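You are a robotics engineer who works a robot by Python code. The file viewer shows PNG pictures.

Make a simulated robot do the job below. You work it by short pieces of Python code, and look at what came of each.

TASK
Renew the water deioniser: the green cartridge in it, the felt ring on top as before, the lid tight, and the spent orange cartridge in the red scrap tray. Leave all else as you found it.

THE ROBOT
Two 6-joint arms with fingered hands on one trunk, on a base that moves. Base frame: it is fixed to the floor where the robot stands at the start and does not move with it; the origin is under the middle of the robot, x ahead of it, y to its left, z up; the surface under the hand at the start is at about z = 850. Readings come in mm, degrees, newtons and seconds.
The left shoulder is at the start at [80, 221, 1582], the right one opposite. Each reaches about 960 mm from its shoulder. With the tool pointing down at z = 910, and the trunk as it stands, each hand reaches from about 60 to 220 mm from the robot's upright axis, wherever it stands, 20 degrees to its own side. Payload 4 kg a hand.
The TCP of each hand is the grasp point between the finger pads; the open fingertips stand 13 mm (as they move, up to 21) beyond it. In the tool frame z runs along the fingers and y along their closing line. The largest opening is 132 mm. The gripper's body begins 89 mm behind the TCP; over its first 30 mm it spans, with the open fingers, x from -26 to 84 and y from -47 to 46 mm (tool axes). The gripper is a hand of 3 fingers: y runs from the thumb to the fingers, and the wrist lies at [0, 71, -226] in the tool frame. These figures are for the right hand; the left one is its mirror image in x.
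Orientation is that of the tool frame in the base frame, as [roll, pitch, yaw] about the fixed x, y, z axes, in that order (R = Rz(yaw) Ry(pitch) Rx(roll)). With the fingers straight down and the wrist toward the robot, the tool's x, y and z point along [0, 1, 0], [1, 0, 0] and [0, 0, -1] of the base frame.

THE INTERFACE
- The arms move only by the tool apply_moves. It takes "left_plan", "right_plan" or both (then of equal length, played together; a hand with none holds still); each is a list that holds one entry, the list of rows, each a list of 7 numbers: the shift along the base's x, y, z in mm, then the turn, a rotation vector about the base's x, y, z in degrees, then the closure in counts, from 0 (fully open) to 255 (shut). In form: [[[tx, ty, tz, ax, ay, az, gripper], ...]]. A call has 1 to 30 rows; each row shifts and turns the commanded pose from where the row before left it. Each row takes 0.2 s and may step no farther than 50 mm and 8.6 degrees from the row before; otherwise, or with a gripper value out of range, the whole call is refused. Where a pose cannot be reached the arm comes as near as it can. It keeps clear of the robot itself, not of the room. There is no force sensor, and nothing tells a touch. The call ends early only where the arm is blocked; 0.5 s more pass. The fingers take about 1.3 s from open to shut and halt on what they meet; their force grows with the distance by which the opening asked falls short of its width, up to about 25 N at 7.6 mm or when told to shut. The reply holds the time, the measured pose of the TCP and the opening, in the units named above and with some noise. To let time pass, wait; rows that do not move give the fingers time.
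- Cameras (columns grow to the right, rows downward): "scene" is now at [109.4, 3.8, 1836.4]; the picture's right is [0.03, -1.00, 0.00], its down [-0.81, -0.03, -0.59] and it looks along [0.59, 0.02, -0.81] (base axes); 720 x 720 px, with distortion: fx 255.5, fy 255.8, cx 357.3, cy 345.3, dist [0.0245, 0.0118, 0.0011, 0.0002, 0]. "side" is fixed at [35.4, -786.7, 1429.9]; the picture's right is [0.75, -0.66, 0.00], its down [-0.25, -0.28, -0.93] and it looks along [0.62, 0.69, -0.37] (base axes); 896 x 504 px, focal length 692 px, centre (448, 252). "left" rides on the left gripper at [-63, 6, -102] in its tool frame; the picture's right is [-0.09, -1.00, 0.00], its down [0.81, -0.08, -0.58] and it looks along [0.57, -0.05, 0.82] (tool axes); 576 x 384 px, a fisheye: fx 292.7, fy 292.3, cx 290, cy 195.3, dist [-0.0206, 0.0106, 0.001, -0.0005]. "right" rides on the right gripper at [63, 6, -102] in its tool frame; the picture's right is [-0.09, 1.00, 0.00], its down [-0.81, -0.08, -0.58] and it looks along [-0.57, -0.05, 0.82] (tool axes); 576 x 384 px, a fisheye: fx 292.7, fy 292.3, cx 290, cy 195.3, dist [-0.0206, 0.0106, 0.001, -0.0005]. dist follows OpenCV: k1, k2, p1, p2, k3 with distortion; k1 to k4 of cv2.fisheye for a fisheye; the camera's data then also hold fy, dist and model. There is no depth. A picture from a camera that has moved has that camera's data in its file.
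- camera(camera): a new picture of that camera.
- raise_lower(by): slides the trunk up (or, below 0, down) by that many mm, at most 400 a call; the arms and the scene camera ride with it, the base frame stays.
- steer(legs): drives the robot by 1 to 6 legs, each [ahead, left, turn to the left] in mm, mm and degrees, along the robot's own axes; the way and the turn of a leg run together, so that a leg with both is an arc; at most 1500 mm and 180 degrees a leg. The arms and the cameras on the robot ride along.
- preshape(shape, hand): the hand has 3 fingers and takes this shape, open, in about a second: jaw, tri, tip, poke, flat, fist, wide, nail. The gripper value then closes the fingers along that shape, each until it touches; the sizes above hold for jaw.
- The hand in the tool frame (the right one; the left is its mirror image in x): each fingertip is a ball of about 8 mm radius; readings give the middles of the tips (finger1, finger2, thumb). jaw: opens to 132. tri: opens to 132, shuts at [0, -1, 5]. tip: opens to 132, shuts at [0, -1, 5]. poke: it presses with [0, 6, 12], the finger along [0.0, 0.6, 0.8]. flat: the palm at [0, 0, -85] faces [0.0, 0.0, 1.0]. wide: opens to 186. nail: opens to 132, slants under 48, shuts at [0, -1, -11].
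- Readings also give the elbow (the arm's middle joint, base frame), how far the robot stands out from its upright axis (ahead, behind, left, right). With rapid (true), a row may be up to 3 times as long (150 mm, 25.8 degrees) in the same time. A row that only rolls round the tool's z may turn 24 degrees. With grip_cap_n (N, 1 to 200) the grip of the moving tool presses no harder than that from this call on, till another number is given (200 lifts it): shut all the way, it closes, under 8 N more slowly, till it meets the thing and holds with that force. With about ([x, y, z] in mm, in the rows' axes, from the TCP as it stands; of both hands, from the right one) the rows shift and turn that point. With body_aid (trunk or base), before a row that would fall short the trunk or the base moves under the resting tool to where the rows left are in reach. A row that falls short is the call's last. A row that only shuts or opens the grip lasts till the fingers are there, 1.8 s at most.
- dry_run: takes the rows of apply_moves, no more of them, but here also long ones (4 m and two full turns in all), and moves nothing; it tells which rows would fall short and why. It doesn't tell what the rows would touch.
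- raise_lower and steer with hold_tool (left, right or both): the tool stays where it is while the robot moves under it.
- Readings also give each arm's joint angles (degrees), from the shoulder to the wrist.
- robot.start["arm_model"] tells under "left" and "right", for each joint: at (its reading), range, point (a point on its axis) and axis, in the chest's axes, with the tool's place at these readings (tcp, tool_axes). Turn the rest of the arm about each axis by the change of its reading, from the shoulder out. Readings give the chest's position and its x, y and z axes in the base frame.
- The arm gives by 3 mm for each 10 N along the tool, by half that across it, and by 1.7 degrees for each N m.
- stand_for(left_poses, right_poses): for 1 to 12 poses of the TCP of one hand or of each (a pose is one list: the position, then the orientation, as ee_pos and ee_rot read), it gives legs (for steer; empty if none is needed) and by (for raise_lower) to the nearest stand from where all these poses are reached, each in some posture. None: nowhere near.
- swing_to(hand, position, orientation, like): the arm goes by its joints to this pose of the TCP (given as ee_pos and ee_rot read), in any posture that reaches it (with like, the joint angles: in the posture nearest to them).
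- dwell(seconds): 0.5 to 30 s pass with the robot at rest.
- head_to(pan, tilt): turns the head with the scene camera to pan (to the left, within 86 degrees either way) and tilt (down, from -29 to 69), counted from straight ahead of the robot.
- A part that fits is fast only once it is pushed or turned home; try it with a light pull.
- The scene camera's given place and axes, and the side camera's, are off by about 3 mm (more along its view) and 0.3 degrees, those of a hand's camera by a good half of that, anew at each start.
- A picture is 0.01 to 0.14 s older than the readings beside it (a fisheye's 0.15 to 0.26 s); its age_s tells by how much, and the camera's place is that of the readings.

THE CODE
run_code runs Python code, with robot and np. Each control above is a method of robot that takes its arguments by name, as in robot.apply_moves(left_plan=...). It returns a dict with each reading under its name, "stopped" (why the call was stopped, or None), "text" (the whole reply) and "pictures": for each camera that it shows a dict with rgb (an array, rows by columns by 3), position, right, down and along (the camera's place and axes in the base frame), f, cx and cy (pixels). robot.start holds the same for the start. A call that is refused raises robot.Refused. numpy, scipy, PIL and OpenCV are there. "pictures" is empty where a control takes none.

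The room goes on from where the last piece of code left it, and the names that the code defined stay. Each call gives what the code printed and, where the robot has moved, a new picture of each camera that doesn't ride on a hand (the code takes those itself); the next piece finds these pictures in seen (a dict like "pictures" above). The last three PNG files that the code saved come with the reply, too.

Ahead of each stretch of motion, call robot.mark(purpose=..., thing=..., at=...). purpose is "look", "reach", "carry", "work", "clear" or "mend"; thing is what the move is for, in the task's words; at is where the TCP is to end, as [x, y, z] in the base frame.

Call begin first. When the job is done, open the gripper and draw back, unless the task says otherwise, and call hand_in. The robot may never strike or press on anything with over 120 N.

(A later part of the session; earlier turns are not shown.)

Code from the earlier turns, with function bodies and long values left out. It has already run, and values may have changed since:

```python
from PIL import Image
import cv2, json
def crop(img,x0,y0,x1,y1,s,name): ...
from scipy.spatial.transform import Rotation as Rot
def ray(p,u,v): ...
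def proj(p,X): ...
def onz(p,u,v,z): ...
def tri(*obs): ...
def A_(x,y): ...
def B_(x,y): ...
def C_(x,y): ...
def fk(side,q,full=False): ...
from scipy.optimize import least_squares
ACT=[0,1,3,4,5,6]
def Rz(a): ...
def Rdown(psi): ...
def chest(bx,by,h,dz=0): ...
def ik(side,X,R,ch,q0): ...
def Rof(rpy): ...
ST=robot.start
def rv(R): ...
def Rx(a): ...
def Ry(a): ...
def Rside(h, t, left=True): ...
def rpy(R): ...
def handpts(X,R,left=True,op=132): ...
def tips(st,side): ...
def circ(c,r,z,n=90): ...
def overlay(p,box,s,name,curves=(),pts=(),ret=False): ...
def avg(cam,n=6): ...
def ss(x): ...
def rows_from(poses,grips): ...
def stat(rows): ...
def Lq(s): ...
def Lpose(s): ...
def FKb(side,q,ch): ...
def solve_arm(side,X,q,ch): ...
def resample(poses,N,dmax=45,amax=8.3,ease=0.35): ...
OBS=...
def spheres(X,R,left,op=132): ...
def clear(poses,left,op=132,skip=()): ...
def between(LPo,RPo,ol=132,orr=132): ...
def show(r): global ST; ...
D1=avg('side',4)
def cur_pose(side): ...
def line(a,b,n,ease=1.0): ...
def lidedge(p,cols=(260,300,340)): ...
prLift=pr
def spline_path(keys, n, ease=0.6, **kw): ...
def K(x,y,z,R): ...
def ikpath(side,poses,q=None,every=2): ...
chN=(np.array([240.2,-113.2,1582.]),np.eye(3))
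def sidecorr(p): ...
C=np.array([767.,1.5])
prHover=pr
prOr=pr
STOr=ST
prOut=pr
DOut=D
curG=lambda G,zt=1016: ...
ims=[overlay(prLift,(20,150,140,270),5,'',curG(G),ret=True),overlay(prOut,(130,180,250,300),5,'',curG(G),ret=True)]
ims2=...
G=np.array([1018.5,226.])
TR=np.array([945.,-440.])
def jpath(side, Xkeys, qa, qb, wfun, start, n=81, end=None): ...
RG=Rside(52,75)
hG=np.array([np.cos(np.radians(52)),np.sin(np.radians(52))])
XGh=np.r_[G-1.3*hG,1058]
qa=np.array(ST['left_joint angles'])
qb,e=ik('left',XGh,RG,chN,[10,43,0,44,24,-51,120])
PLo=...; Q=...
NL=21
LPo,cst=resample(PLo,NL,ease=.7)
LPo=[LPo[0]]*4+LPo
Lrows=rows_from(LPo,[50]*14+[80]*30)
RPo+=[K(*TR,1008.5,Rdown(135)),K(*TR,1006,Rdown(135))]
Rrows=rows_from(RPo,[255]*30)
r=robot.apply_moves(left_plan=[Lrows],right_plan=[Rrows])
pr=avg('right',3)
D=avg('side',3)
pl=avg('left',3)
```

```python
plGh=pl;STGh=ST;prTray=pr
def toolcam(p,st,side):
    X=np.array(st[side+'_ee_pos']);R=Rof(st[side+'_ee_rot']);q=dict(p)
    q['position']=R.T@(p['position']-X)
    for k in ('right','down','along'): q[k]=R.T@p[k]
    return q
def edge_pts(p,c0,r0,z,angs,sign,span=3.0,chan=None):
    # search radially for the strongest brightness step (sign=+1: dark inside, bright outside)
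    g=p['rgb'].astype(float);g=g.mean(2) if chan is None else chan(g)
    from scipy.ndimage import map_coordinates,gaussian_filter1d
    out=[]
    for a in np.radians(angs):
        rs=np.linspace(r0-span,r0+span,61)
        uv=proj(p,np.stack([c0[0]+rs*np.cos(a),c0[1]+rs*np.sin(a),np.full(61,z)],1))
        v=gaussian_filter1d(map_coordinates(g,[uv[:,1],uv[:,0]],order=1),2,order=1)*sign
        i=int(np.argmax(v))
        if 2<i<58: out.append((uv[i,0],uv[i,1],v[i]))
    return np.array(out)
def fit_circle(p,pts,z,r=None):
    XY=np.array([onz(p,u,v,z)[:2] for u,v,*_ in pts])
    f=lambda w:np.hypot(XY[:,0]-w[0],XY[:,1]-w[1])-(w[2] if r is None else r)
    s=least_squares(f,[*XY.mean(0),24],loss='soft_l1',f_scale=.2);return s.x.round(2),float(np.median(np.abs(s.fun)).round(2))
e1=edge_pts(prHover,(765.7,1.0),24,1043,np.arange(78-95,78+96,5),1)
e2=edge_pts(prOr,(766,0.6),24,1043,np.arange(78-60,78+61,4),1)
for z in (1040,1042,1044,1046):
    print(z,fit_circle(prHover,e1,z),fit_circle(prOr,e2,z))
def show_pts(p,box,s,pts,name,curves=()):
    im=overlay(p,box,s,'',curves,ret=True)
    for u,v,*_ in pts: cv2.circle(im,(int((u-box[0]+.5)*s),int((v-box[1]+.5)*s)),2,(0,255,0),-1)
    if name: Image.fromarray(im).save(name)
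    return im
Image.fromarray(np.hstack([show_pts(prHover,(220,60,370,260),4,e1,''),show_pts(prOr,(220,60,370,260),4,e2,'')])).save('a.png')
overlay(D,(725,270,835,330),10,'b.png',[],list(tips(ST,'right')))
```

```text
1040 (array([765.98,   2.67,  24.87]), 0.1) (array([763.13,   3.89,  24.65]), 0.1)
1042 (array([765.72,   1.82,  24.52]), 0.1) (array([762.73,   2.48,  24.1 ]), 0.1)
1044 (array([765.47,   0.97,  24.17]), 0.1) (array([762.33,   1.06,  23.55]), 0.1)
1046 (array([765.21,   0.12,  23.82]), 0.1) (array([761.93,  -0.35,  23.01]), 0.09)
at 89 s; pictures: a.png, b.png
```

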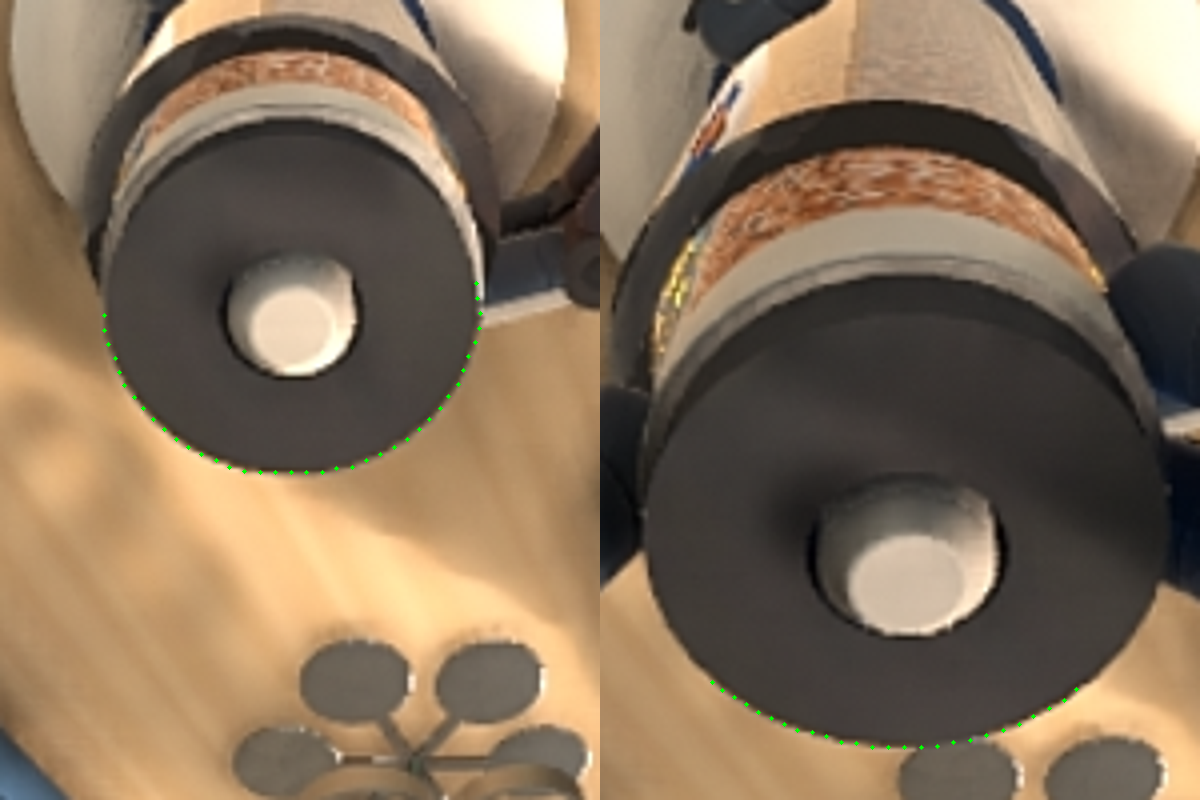

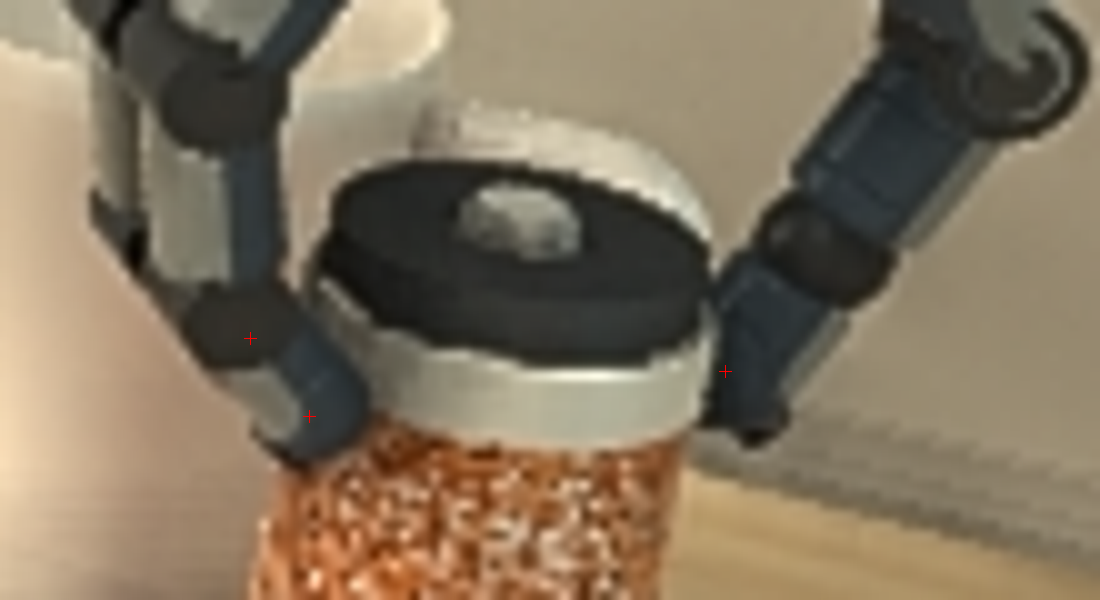

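```python
d=np.array([4.5,-0.7,-49.]);w=np.diff(ss(np.linspace(0,1,8)))
Lrows=[[*map(float,d*k),0,0,0,g] for k,g in zip(w,[85,90,100,110,115,120,120])]
Rrows=[[0,0,0,0,0,0,135]]*3+[[0,0,dz,0,0,0,135] for dz in (3,7,7,3)]
t=robot.dry_run(left_plan=[Lrows],right_plan=[Rrows])['text'];print(t)
if t.startswith('every'):
    robot.mark(purpose='reach',thing='green cartridge (left hand) and felt ring (right hand)',at=[1021,225,1008])
    r=robot.apply_moves(left_plan=[Lrows],right_plan=[Rrows]);show(r);print(r['left_fingertips'],r['right_fingertips'])
    pr=avg('right',3);D=avg('side',3);pl=avg('left',3)
    overlay(pr,(0,0,576,384),2,'b.png',[],list(tips(ST,'right')));overlay(D,(725,260,835,330),10,'a.png',[],list(tips(ST,'right')));overlay(pl,(0,0,576,384),2,'c.png',curG(G,1015),list(tips(ST,'left')))
    tc=toolcam(pr,ST,'right')
    e=edge_pts(tc,(0,3),24.3,3,np.arange(180-70,180+71,4),1,span=5)
    print(len(e),[(z,fit_circle(tc,e,z)) for z in (0,2,4,6)])
    tc0=toolcam(prOr,STOr,'right');print([(z,fit_circle(tc0,e2,z)) for z in (-18,-16,-14)])
```

```text
every row is in reach
left fingertips at the last pose, as now bent (base frame): [[987.0, 267.0, 1007.0], [973.0, 249.0, 1001.0], [1064.0, 192.0, 1004.0]]
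right fingertips at the last pose, as now bent (base frame): [[916.0, -429.0, 1020.0], [933.0, -412.0, 1020.0], [967.0, -462.0, 1022.0]]
time : 91.2
left_ee_pos : [1023.2, 224.3, 1007.3]
left_ee_rot : [179.9, 15.2, -128.5]
left_opening : 69.6
left_joint angles : [10.7, 47.1, 0.0, 27.5, 32.3, -41.5, 107.1]
right_ee_pos : [946.9, -440.9, 1023.9]
right_ee_rot : [-179.9, 0.2, -135.0]
right_opening : 62.0
right_joint angles : [5.6, 32.7, 0.0, 57.9, -27.8, -60.4, -133.2]
robot x, y, heading : [238.8, -113.9, -0.0]
chest position : [242.2, -114.4, 1580.7]
stopped : None
["left joints allow a turn about the tool's z of: [0.0, -30.0]", "right joints allow a turn about the tool's z of: [50.0, -30.0]"]
[[-11.3, 42.9, 4.3], [12.6, 42.7, 4.6], [-0.7, -44.2, 4.4]] [[12.3, 38.6, 5.4], [-12.3, 38.9, 4.5], [-0.5, -41.5, 3.7]]
36 [(0, (array([10.5 ,  4.25, 30.43]), 0.69)), (2, (array([ 9.44,  4.21, 31.01]), 0.7)), (4, (array([ 8.38,  4.16, 31.6 ]), 0.71)), (6, (array([ 7.32,  4.12, 32.18]), 0.72))]
[(-18, (array([-0.11,  4.24, 23.87]), 0.1)), (-16, (array([-1.56,  4.15, 24.41]), 0.1)), (-14, (array([-3.  ,  4.07, 24.96]), 0.1))]
at 91 s; pictures: scene, side, b.png, a.png, c.png
```

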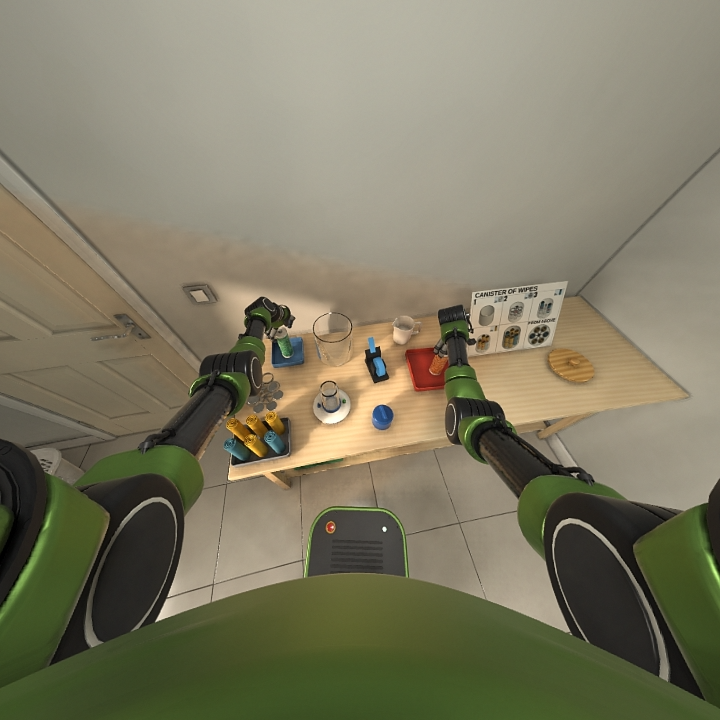

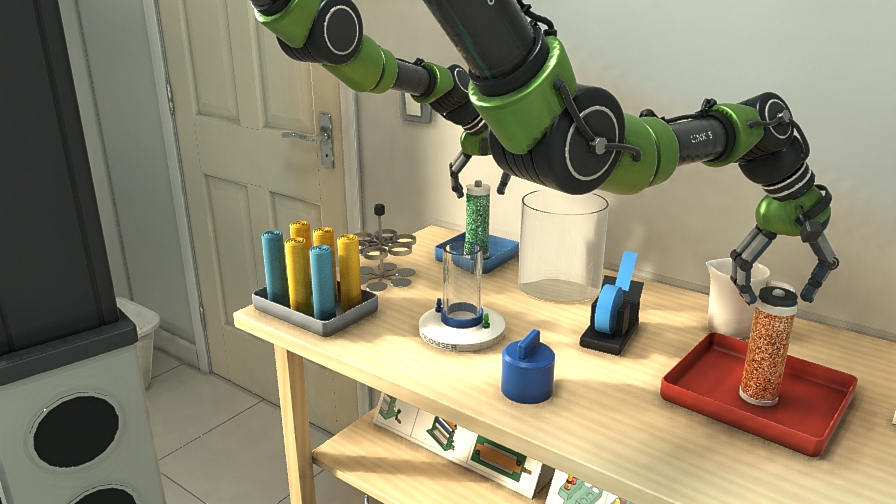

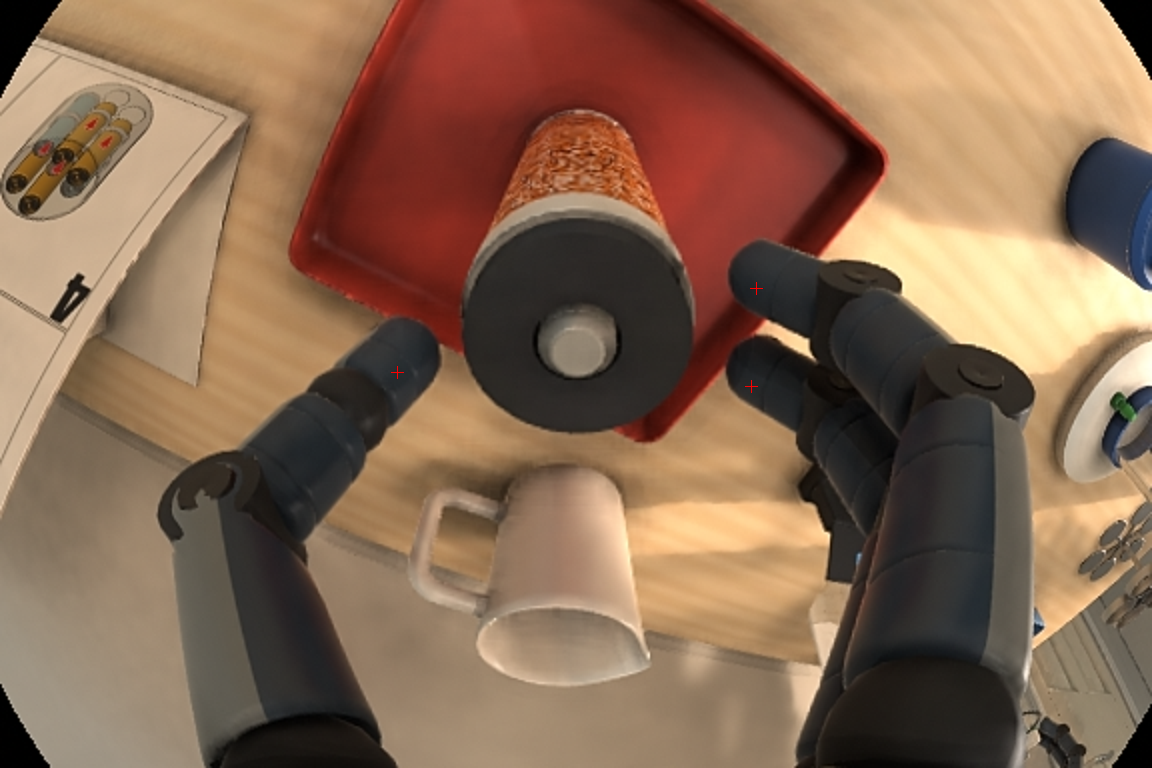

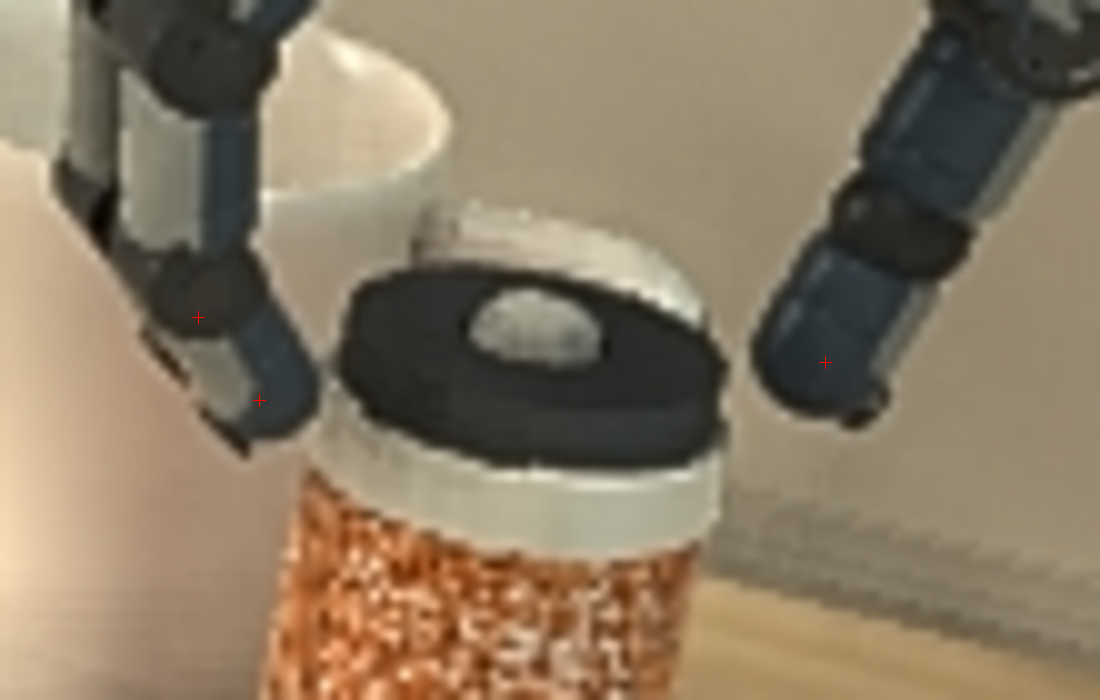

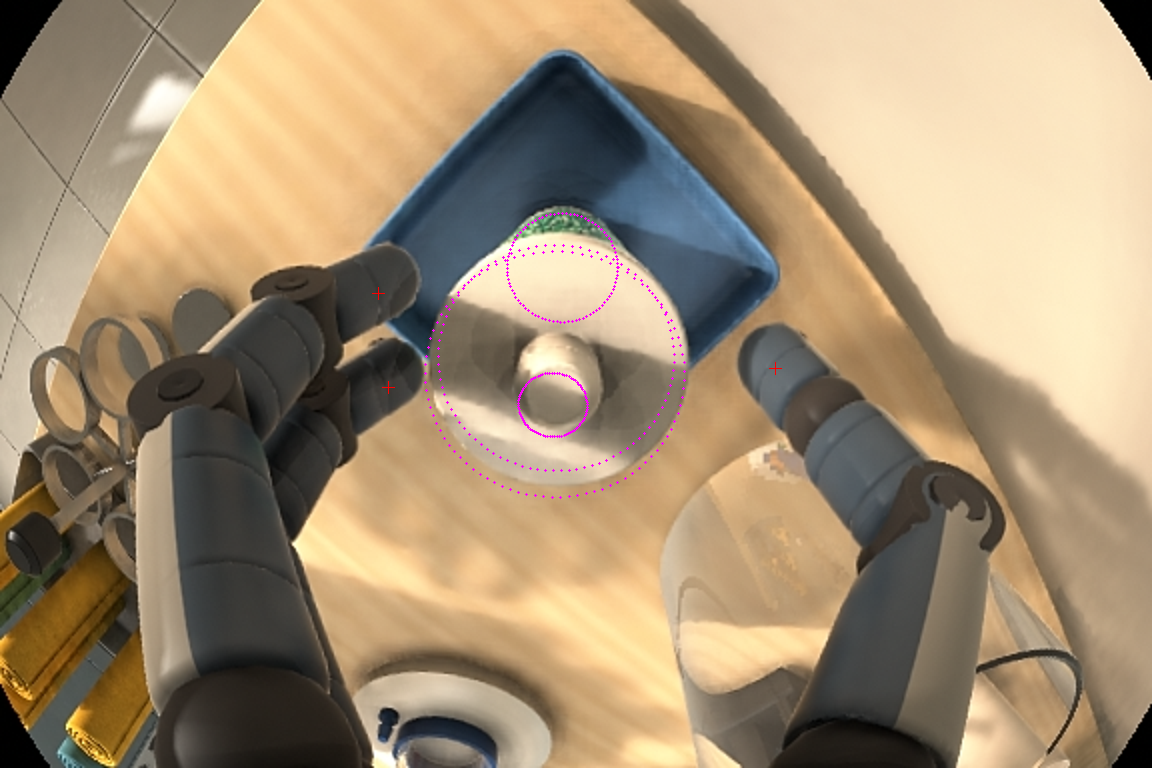

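```python
prRingOpen=pr;STRingOpen=ST
def fitring(tc,c0,r0,z,angs,sign=1,it=3,span=3,chan=None,r=None):
    for _ in range(it):
        e=edge_pts(tc,c0,r0,z,angs,sign,span=span,chan=chan);w,res=fit_circle(tc,e,z,r);c0=w[:2];r0=w[2] if r is None else r
    return e,w,res
e,w,res=fitring(tc,(1.5,1.5),24,2,np.arange(180-100,180+101,4))
print(len(e),[(z,fit_circle(tc,e,z)) for z in (0,1,2,3,4,6)])
im1=show_pts(tc,(220,80,370,230),5,e,'')
eL,wL,resL=fitring(pl,(1020.3,227.3),25.5,1015,np.r_[np.arange(232-50,232+51,4),np.arange(52-75,52-30,4),np.arange(52+30,52+65,4)],sign=-1,chan=lambda g:g[...,2],span=2)
print(len(eL),[(z,fit_circle(pl,eL,z)) for z in (1012,1014,1015,1016,1018)])
im2=show_pts(pl,(200,100,350,250),5,eL,'')
Image.fromarray(np.hstack([im1,im2])).save('a.png')
XL_,RL_=cur_pose('left');print('tips mid',tips(ST,'left'),XL_+RL_@[0,0,4.5])
```

```text
46 [(0, (array([ 7.24,  3.56, 27.54]), 0.58)), (1, (array([ 6.68,  3.53, 27.81]), 0.58)), (2, (array([ 6.12,  3.5 , 28.07]), 0.59)), (3, (array([ 5.56,  3.47, 28.34]), 0.59)), (4, (array([ 4.99,  3.44, 28.6 ]), 0.6)), (6, (array([ 3.87,  3.38, 29.14]), 0.61))]
47 [(1012, (array([1019.91,  227.26,   26.06]), 0.15)), (1014, (array([1020.3 ,  227.78,   25.59]), 0.15)), (1015, (array([1020.5 ,  228.03,   25.35]), 0.15)), (1016, (array([1020.69,  228.29,   25.11]), 0.15)), (1018, (array([1021.08,  228.8 ,   24.64]), 0.14))]
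tips mid [[ 997.1   260.41 1006.19]
 [ 982.95  242.3   999.63]
 [1058.94  198.24 1003.16]] [1023.93  225.23 1002.96]
at 91 s; pictures: a.png
```

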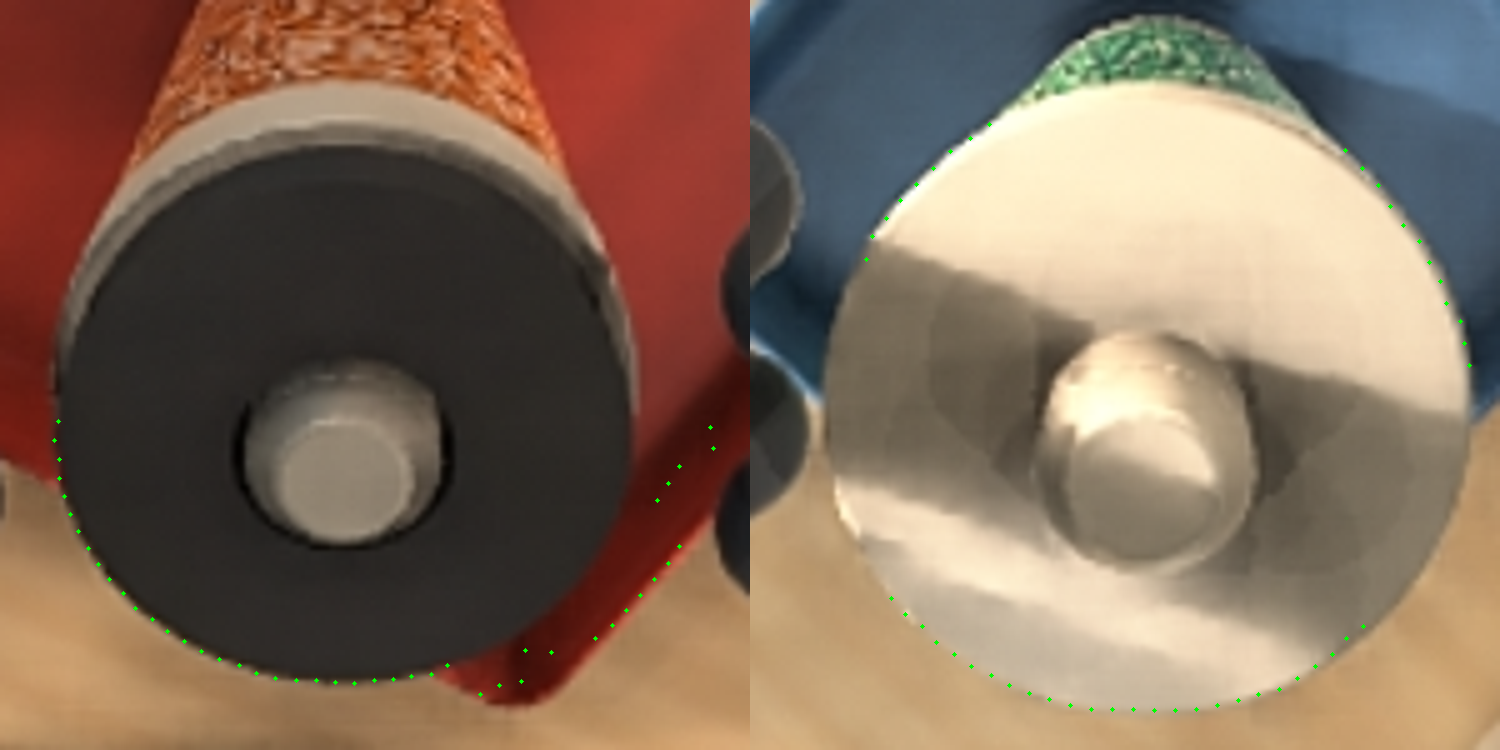

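```python
e,w,res=fitring(tc,(1.5,1.5),24,2,np.arange(180-85,180+86,4),chan=lambda g:np.minimum(g[...,0],90),span=2.5)
print(len(e),[(z,fit_circle(tc,e,z)) for z in (0,1,2,3,4,6)])
show_pts(tc,(220,80,370,230),5,e,'a.png');
```

```text
43 [(0, (array([ 5.35,  0.34, 23.84]), 0.15)), (1, (array([ 4.77,  0.28, 24.07]), 0.15)), (2, (array([ 4.19,  0.22, 24.3 ]), 0.15)), (3, (array([ 3.61,  0.16, 24.53]), 0.16)), (4, (array([ 3.03,  0.1 , 24.76]), 0.16)), (6, (array([ 1.87, -0.02, 25.22]), 0.16))]
at 91 s; pictures: a.png
```

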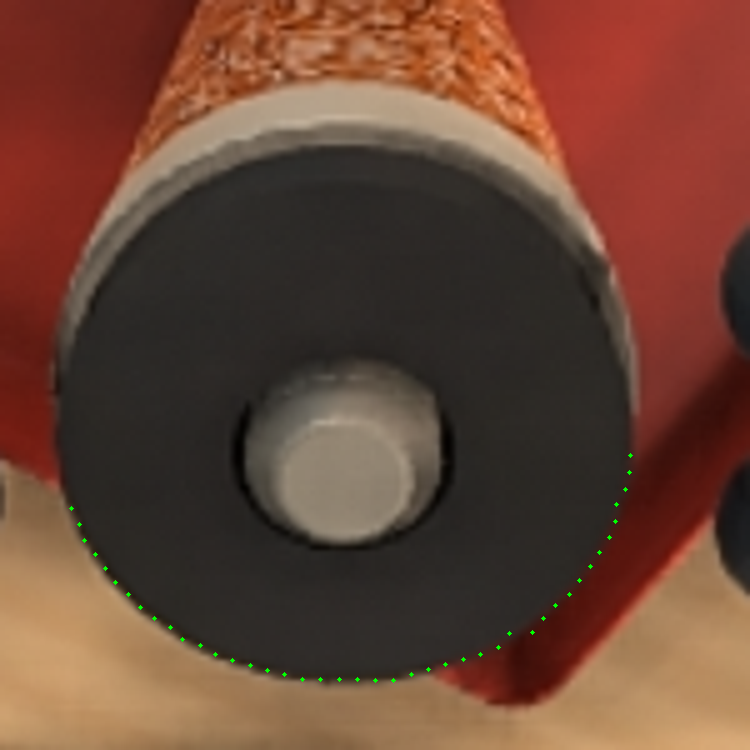

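```python
Lrows=[[-1,.75,0,0,0,0,125],[-1,.75,0,0,0,0,125],[0,0,0,0,0,0,125],[0,0,0,0,0,0,255]]
Rrows=[[-.45,-2.9,0,0,0,0,135],[-.45,-2.9,0,0,0,0,135],[0,0,0,0,0,0,135],[0,0,0,0,0,0,255]]
r=robot.apply_moves(left_plan=[Lrows],right_plan=[Rrows],grip_cap_n=12);show(r);print(r['left_fingertips'],r['right_fingertips'])
prRingG=avg('right',2);plGG=avg('left',2);STGG=ST
if r['stopped'] is None and 38<r['left_opening']<52 and 38<r['right_opening']<52:
    robot.mark(purpose='carry',thing='green cartridge (left hand) and felt ring (right hand)',at=[1020,226,1030])
    up=[[0,0,dz,0,0,0,255] for dz in (2,5,8,7)]
    r=robot.apply_moves(left_plan=[up],right_plan=[up]);show(r)
pr=avg('right',3);D=avg('side',3);pl=avg('left',3)
overlay(pr,(0,0,576,384),2,'b.png',[]);overlay(D,(725,250,835,330),8,'a.png',[]);overlay(pl,(0,0,576,384),2,'c.png',[])
```

```text
time : 94.8
left_ee_pos : [1019.9, 225.7, 1008.8]
left_ee_rot : [179.9, 15.2, -128.5]
left_opening : 44.2
left_joint angles : [11.0, 45.0, 0.0, 32.0, 31.1, -43.6, 108.6]
right_ee_pos : [944.8, -447.0, 1025.5]
right_ee_rot : [-179.9, 0.1, -135.0]
right_opening : 40.1
right_joint angles : [6.2, 32.5, 0.0, 58.4, -27.4, -60.3, -133.9]
robot x, y, heading : [238.8, -113.9, -0.0]
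chest position : [243.8, -115.2, 1582.4]
stopped : None
["left joints allow a turn about the tool's z of: [10.0, -30.0]", "right joints allow a turn about the tool's z of: [50.0, -30.0]"]
[[-12.4, 30.3, 5.5], [11.7, 32.3, 5.9], [0.9, -31.1, 3.4]] [[12.4, 25.1, 4.2], [-11.7, 29.7, 4.8], [-0.3, -27.5, 3.2]]
time : 96.2
left_ee_pos : [1018.8, 226.9, 1031.6]
left_ee_rot : [179.9, 15.2, -128.5]
left_opening : 43.8
left_joint angles : [11.0, 42.4, 0.0, 40.7, 28.2, -49.0, 112.7]
right_ee_pos : [945.6, -446.6, 1047.3]
right_ee_rot : [-179.8, 0.2, -135.0]
right_opening : 40.1
right_joint angles : [6.1, 32.2, 0.0, 62.4, -26.6, -63.7, -135.8]
robot x, y, heading : [238.8, -113.9, -0.0]
chest position : [244.0, -115.3, 1582.4]
stopped : None
["left joints allow a turn about the tool's z of: [20.0, -30.0]", "right joints allow a turn about the tool's z of: [60.0, -20.0]"]
at 96 s; pictures: scene, side, b.png, a.png, c.png
```

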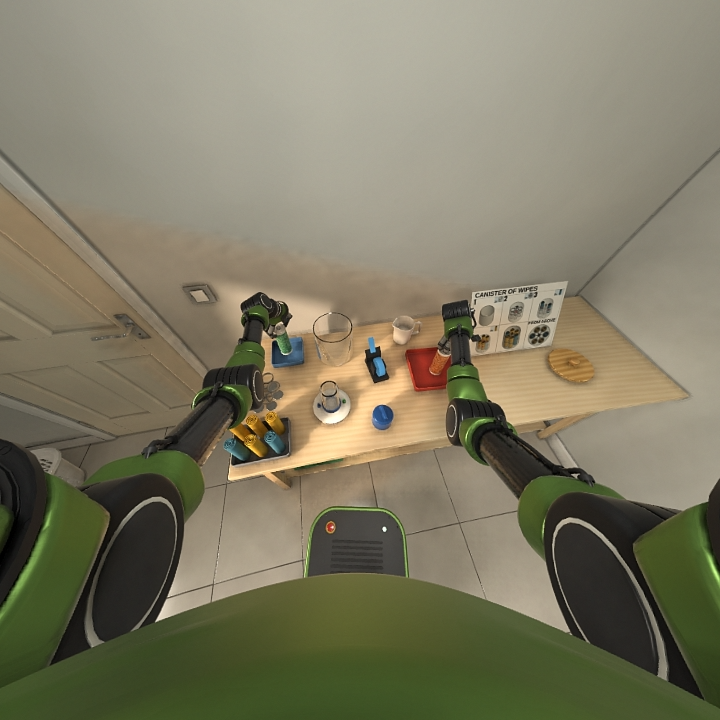

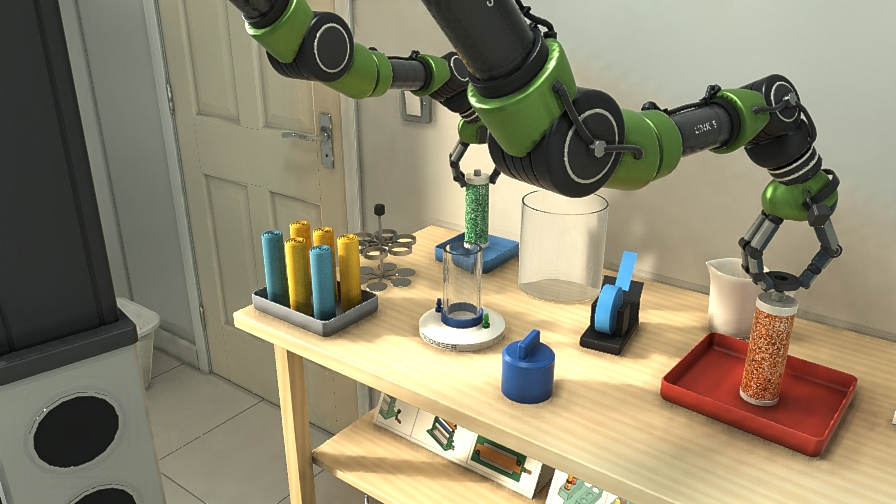

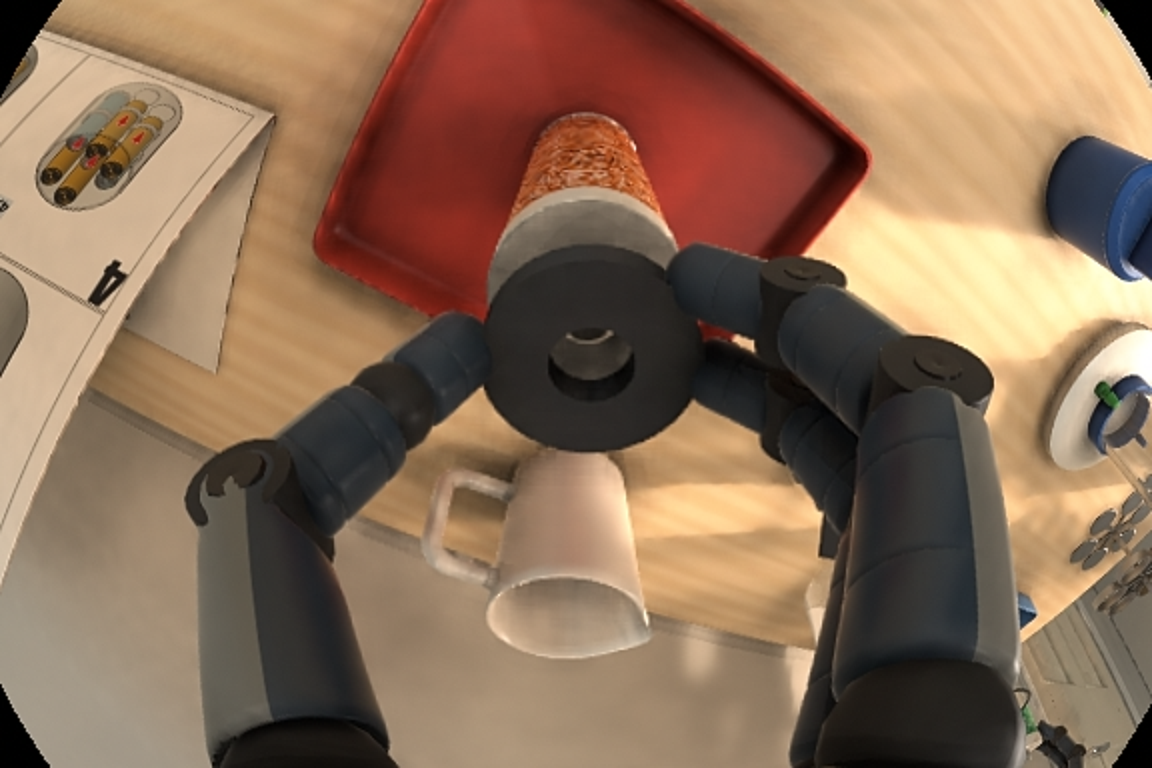

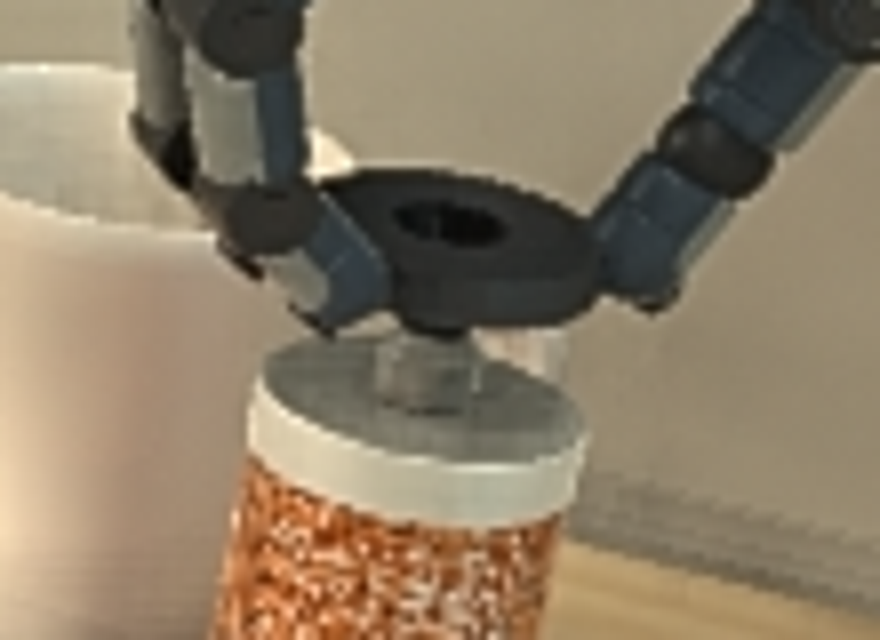

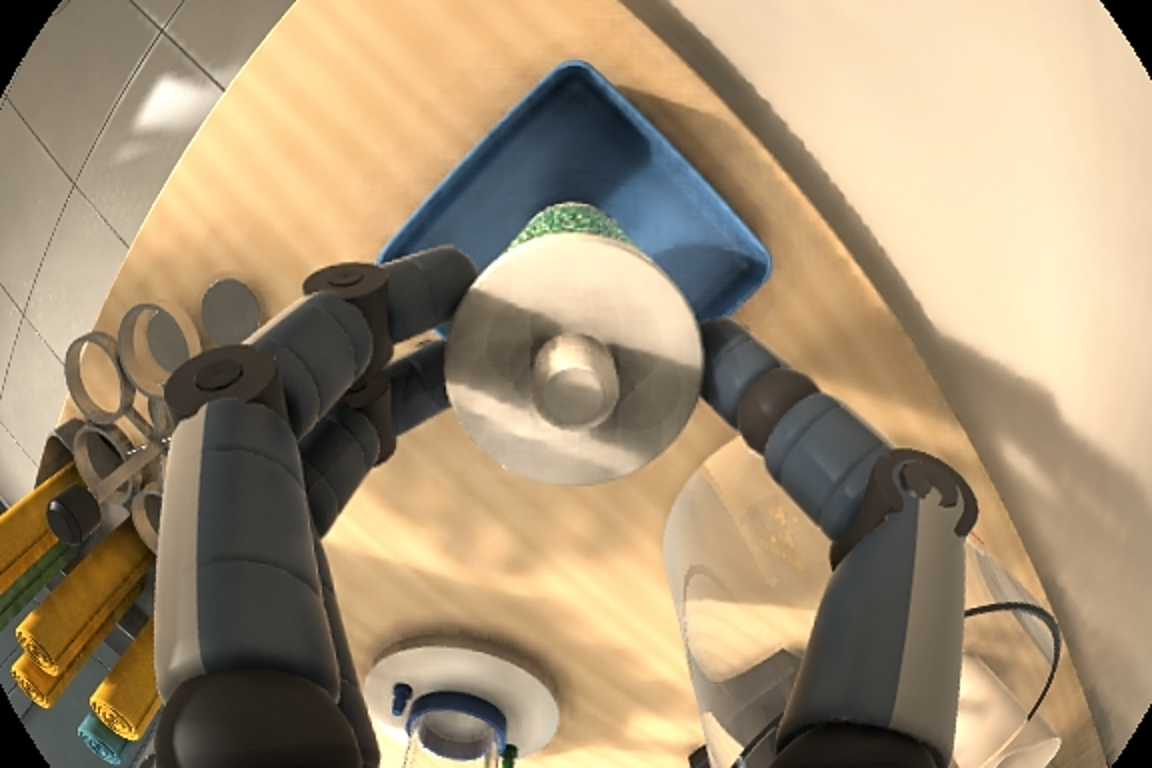

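```python
prRingUp=pr;STRingUp=ST;plGU=pl
OBS.pop('green',None);OBS['orange']=(946,-446,26,1028)
# cap centre in the left tool frame
XL_,RL_=cur_pose('left')
eL,wL,resL=fitring(pl,(1019,228),25.5,XL_[2]+7,np.r_[np.arange(232-50,232+51,4),np.arange(52-60,52-30,4),np.arange(52+30,52+55,4)],sign=-1,chan=lambda g:g[...,2],span=2)
print([(z,fit_circle(pl,eL,XL_[2]+z)) for z in (5,6,7,8,9)],XL_)
HL=30
RH=Rz(HL-51.5)@RL_
off=Rz(HL-51.5)@np.r_[wL[:2]-XL_[:2],0];print('cap offset',off)
XH=np.r_[C-off[:2],1183]
LPo=spline_path([cur_pose('left'),K(1015,223,1100,RL_),K(900,125,1195,Rz(-9)@RL_),(XH+[0,0,6],RH)],16,round=18)+[(XH,RH)]
RW=Rdown(160)
RPo=spline_path([cur_pose('right'),K(940,-440,1085,Rdown(135)),K(815,-205,1075,RW)],17)
Lrows=rows_from(LPo,[255]*30);Rrows=rows_from(RPo,[255]*30);print(stat(Lrows),stat(Rrows))
print(clear(LPo,True,50),clear(RPo,False,50),between(LPo,RPo,50,50))
def clear_load(poses,drop,r,skip=()):
    res={}
    for i,(X,R) in enumerate(poses):
        for n,(x,y,rr,zt) in OBS.items():
            if n in skip: continue
            d=np.hypot(max(np.hypot(X[0]-x,X[1]-y)-rr-r,0),max(X[2]-drop-zt,0))
            if d<res.get(n,(1e9,))[0]: res[n]=(round(float(d)),i)
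    return sorted(res.items(),key=lambda kv:kv[1][0])[:4]
print(clear_load(LPo,154,26))
t=robot.dry_run(left_plan=[Lrows],right_plan=[Rrows])['text'];print(t)
if t.startswith('every'):
    robot.mark(purpose='carry',thing='green cartridge to the deioniser (right hand brings the felt ring)',at=[float(x) for x in XH])
    r=robot.apply_moves(left_plan=[Lrows],right_plan=[Rrows]);show(r)
    pr=avg('right',3);D=avg('side',3);pl=avg('left',3)
    zb=ST['left_ee_pos'][2]-152
    cu=[circ(C,32.5,1006),circ(C,28,1006),circ(C,25.5,zb)]
    overlay(pr,(0,0,576,384),2,'b.png',cu);overlay(sidecorr(D),(420,110,510,290),6,'a.png',cu);overlay(pl,(190,40,390,260),5,'c.png',cu+[circ(C,75,867)])
```

```text
[(5, (array([1016.99,  227.75,   26.12]), 0.19)), (6, (array([1017.16,  228.02,   25.89]), 0.19)), (7, (array([1017.33,  228.29,   25.65]), 0.19)), (8, (array([1017.5 ,  228.57,   25.42]), 0.19)), (9, (array([1017.67,  228.84,   25.18]), 0.19))] [1018.8  226.9 1031.6]
cap offset [-0.86  1.83  0.  ]
(17, np.float64(34.2), np.float64(2.2)) (17, np.float64(22.7), np.float64(2.1))
[('glass', (86, 0)), ('rack', (119, 0)), ('knob', (159, 0)), ('deion', (159, 17)), ('table', (165, 0))] [('orange', (6, 0)), ('lid', (123, 17)), ('tape', (125, 16)), ('deion', (155, 17)), ('jug', (161, 0))] (65, 17)
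[('deion', (22, 17)), ('glass', (58, 8)), ('rack', (92, 6)), ('dbase', (131, 17))]
every row is in reach
left fingertips at the last pose, as now bent (base frame): [[764.0, 31.0, 1180.0], [743.0, 21.0, 1173.0], [785.0, -27.0, 1178.0]]
right fingertips at the last pose, as now bent (base frame): [[787.0, -208.0, 1070.0], [791.0, -184.0, 1070.0], [840.0, -215.0, 1071.0]]
time : 101.0
left_ee_pos : [767.7, -0.3, 1182.0]
left_ee_rot : [-179.8, 15.0, -149.5]
left_opening : 44.0
left_joint angles : [-11.7, 6.5, 0.0, 122.7, 20.2, -91.0, 134.2]
right_ee_pos : [814.3, -204.4, 1074.1]
right_ee_rot : [179.7, -0.2, -109.9]
right_opening : 38.8
right_joint angles : [-19.8, 12.9, 0.0, 96.5, -24.8, -78.0, -142.1]
robot x, y, heading : [238.8, -113.9, -0.0]
chest position : [241.0, -114.5, 1581.0]
stopped : None
["left joints allow a turn about the tool's z of: [40.0, -40.0]", "right joints allow a turn about the tool's z of: [70.0, -20.0]"]
at 101 s; pictures: scene, side, b.png, a.png, c.png
```

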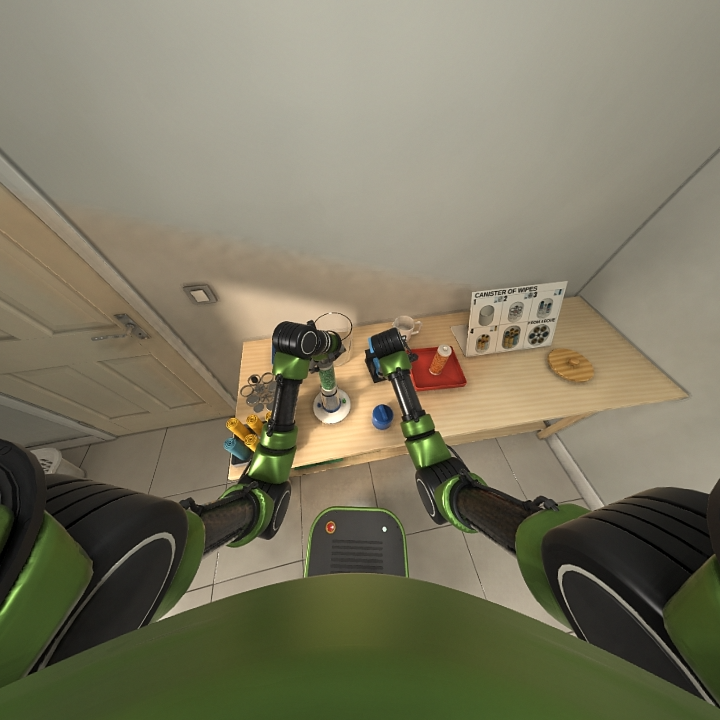

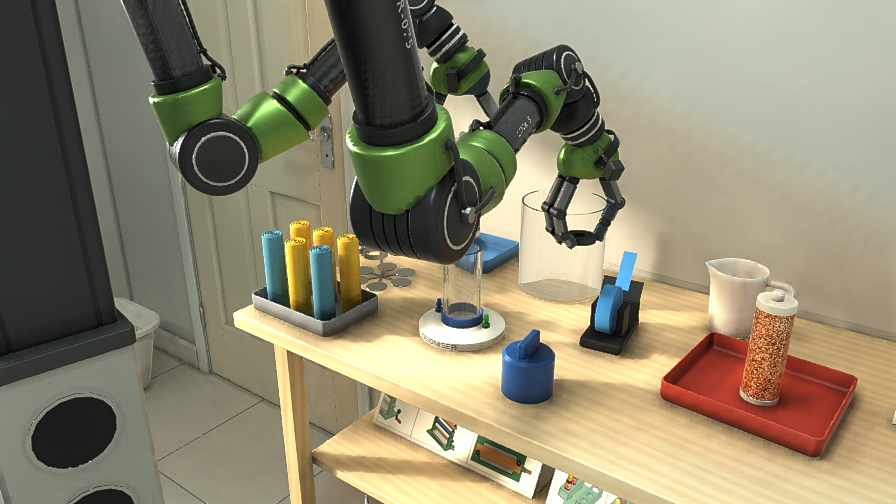

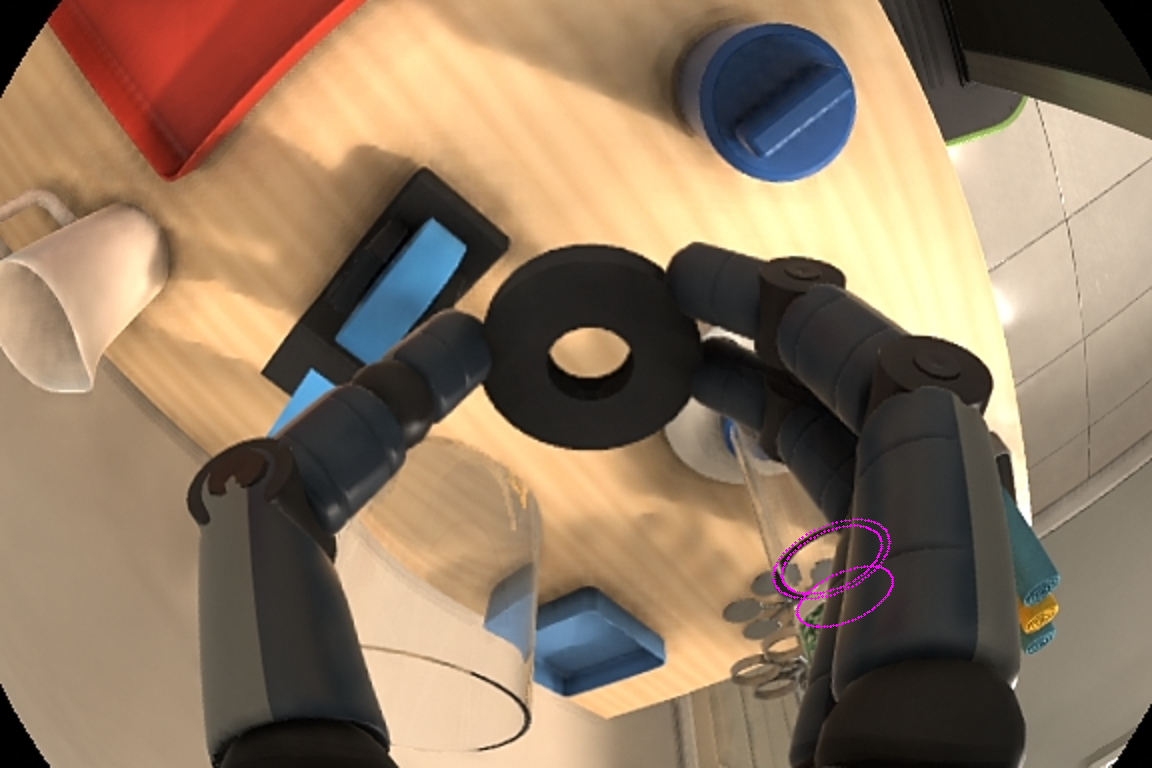

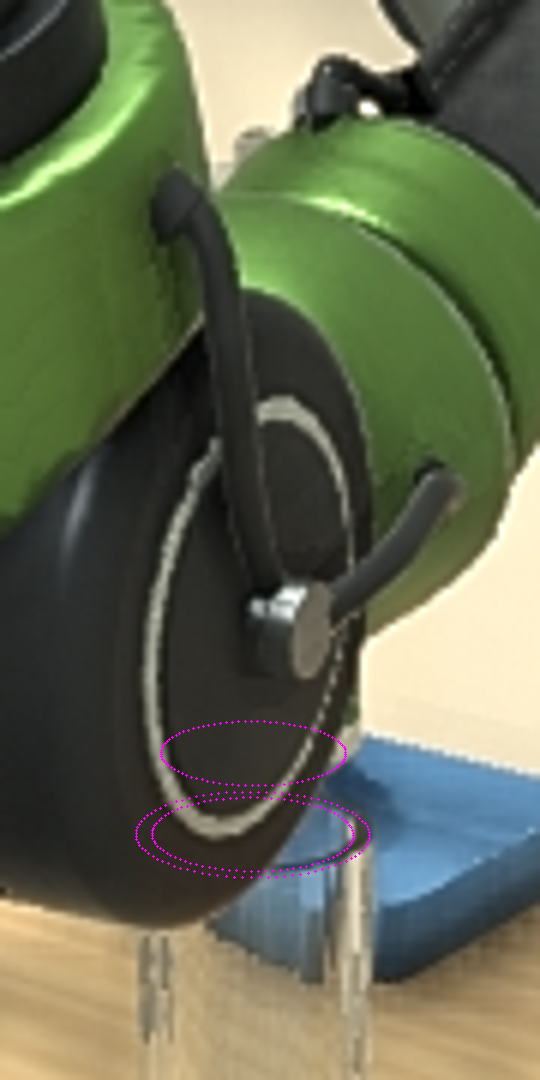

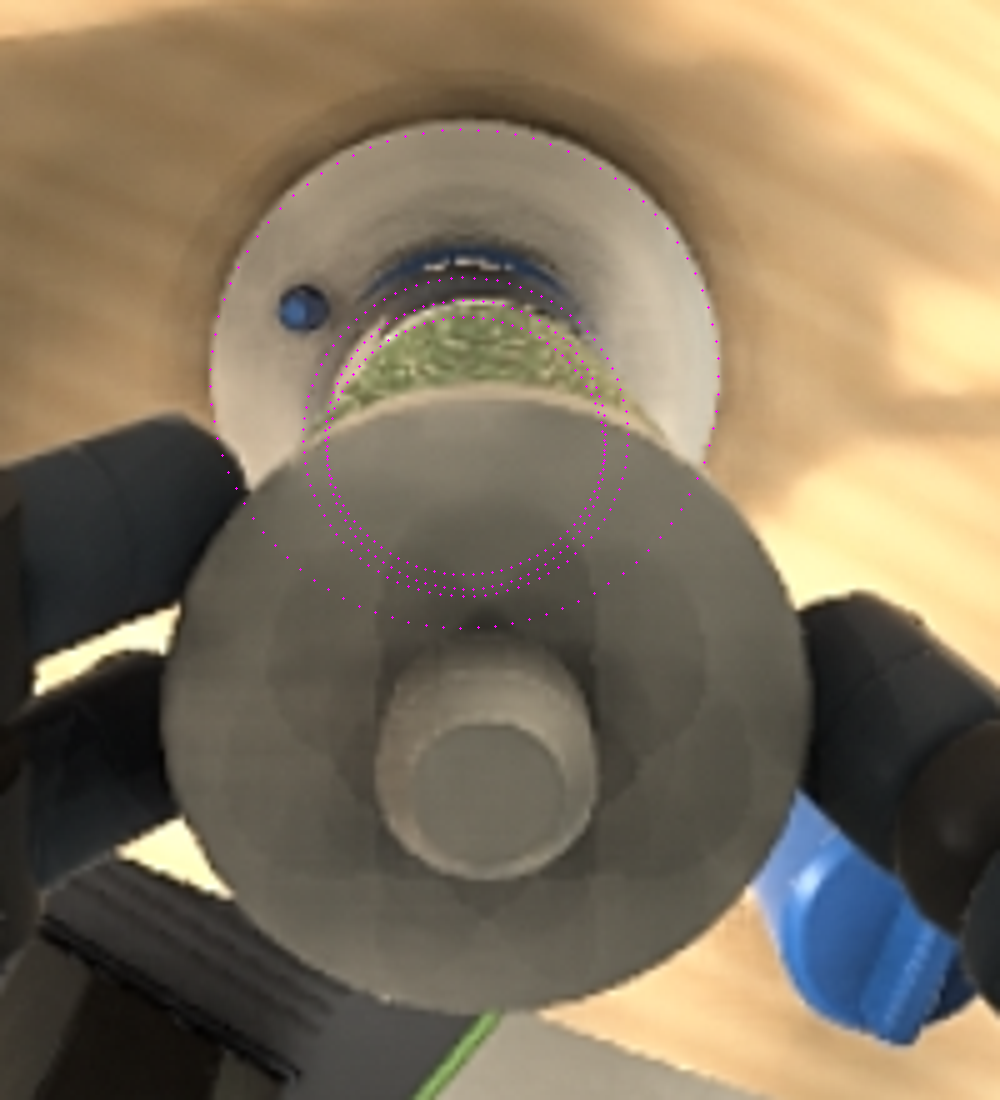

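```python
plH=pl;STH=ST
XL_,RL_=cur_pose('left');zt=XL_[2]+7.5;zb=zt-160
eB,wB,rB=fitring(pl,(769,2.5),75,867,np.arange(30-100,30+100,5),sign=-1,span=3)
print('base',wB,rB)
eC,wC,rC=fitring(pl,(767,1.5),25.5,zt,np.r_[np.arange(210-100,210+101,5)],sign=1,span=1.5,r=25.5)
print('cap',wC,rC,len(eC))
eF,wF,rF=fitring(pl,(771.5,.5),25.5,zb,np.arange(30-35,30+50,4),sign=-1,span=2,r=25.5)
print('foot',wF,rF,len(eF))
im=show_pts(pl,(235,75,335,145),12,np.r_[eF,eB],'a.png')
overlay(pl,(235,75,335,145),12,'b.png',[])
Sx=avg('scene',4);overlay(Sx,(305,355,360,430),14,'c.png',[])
```

```text
base [769.36   2.99  74.97] 0.18
cap [766.51   0.64  24.  ] 0.36 38
foot [771.12   1.33  24.  ] 0.12 22
at 101 s; pictures: a.png, b.png, c.png
```

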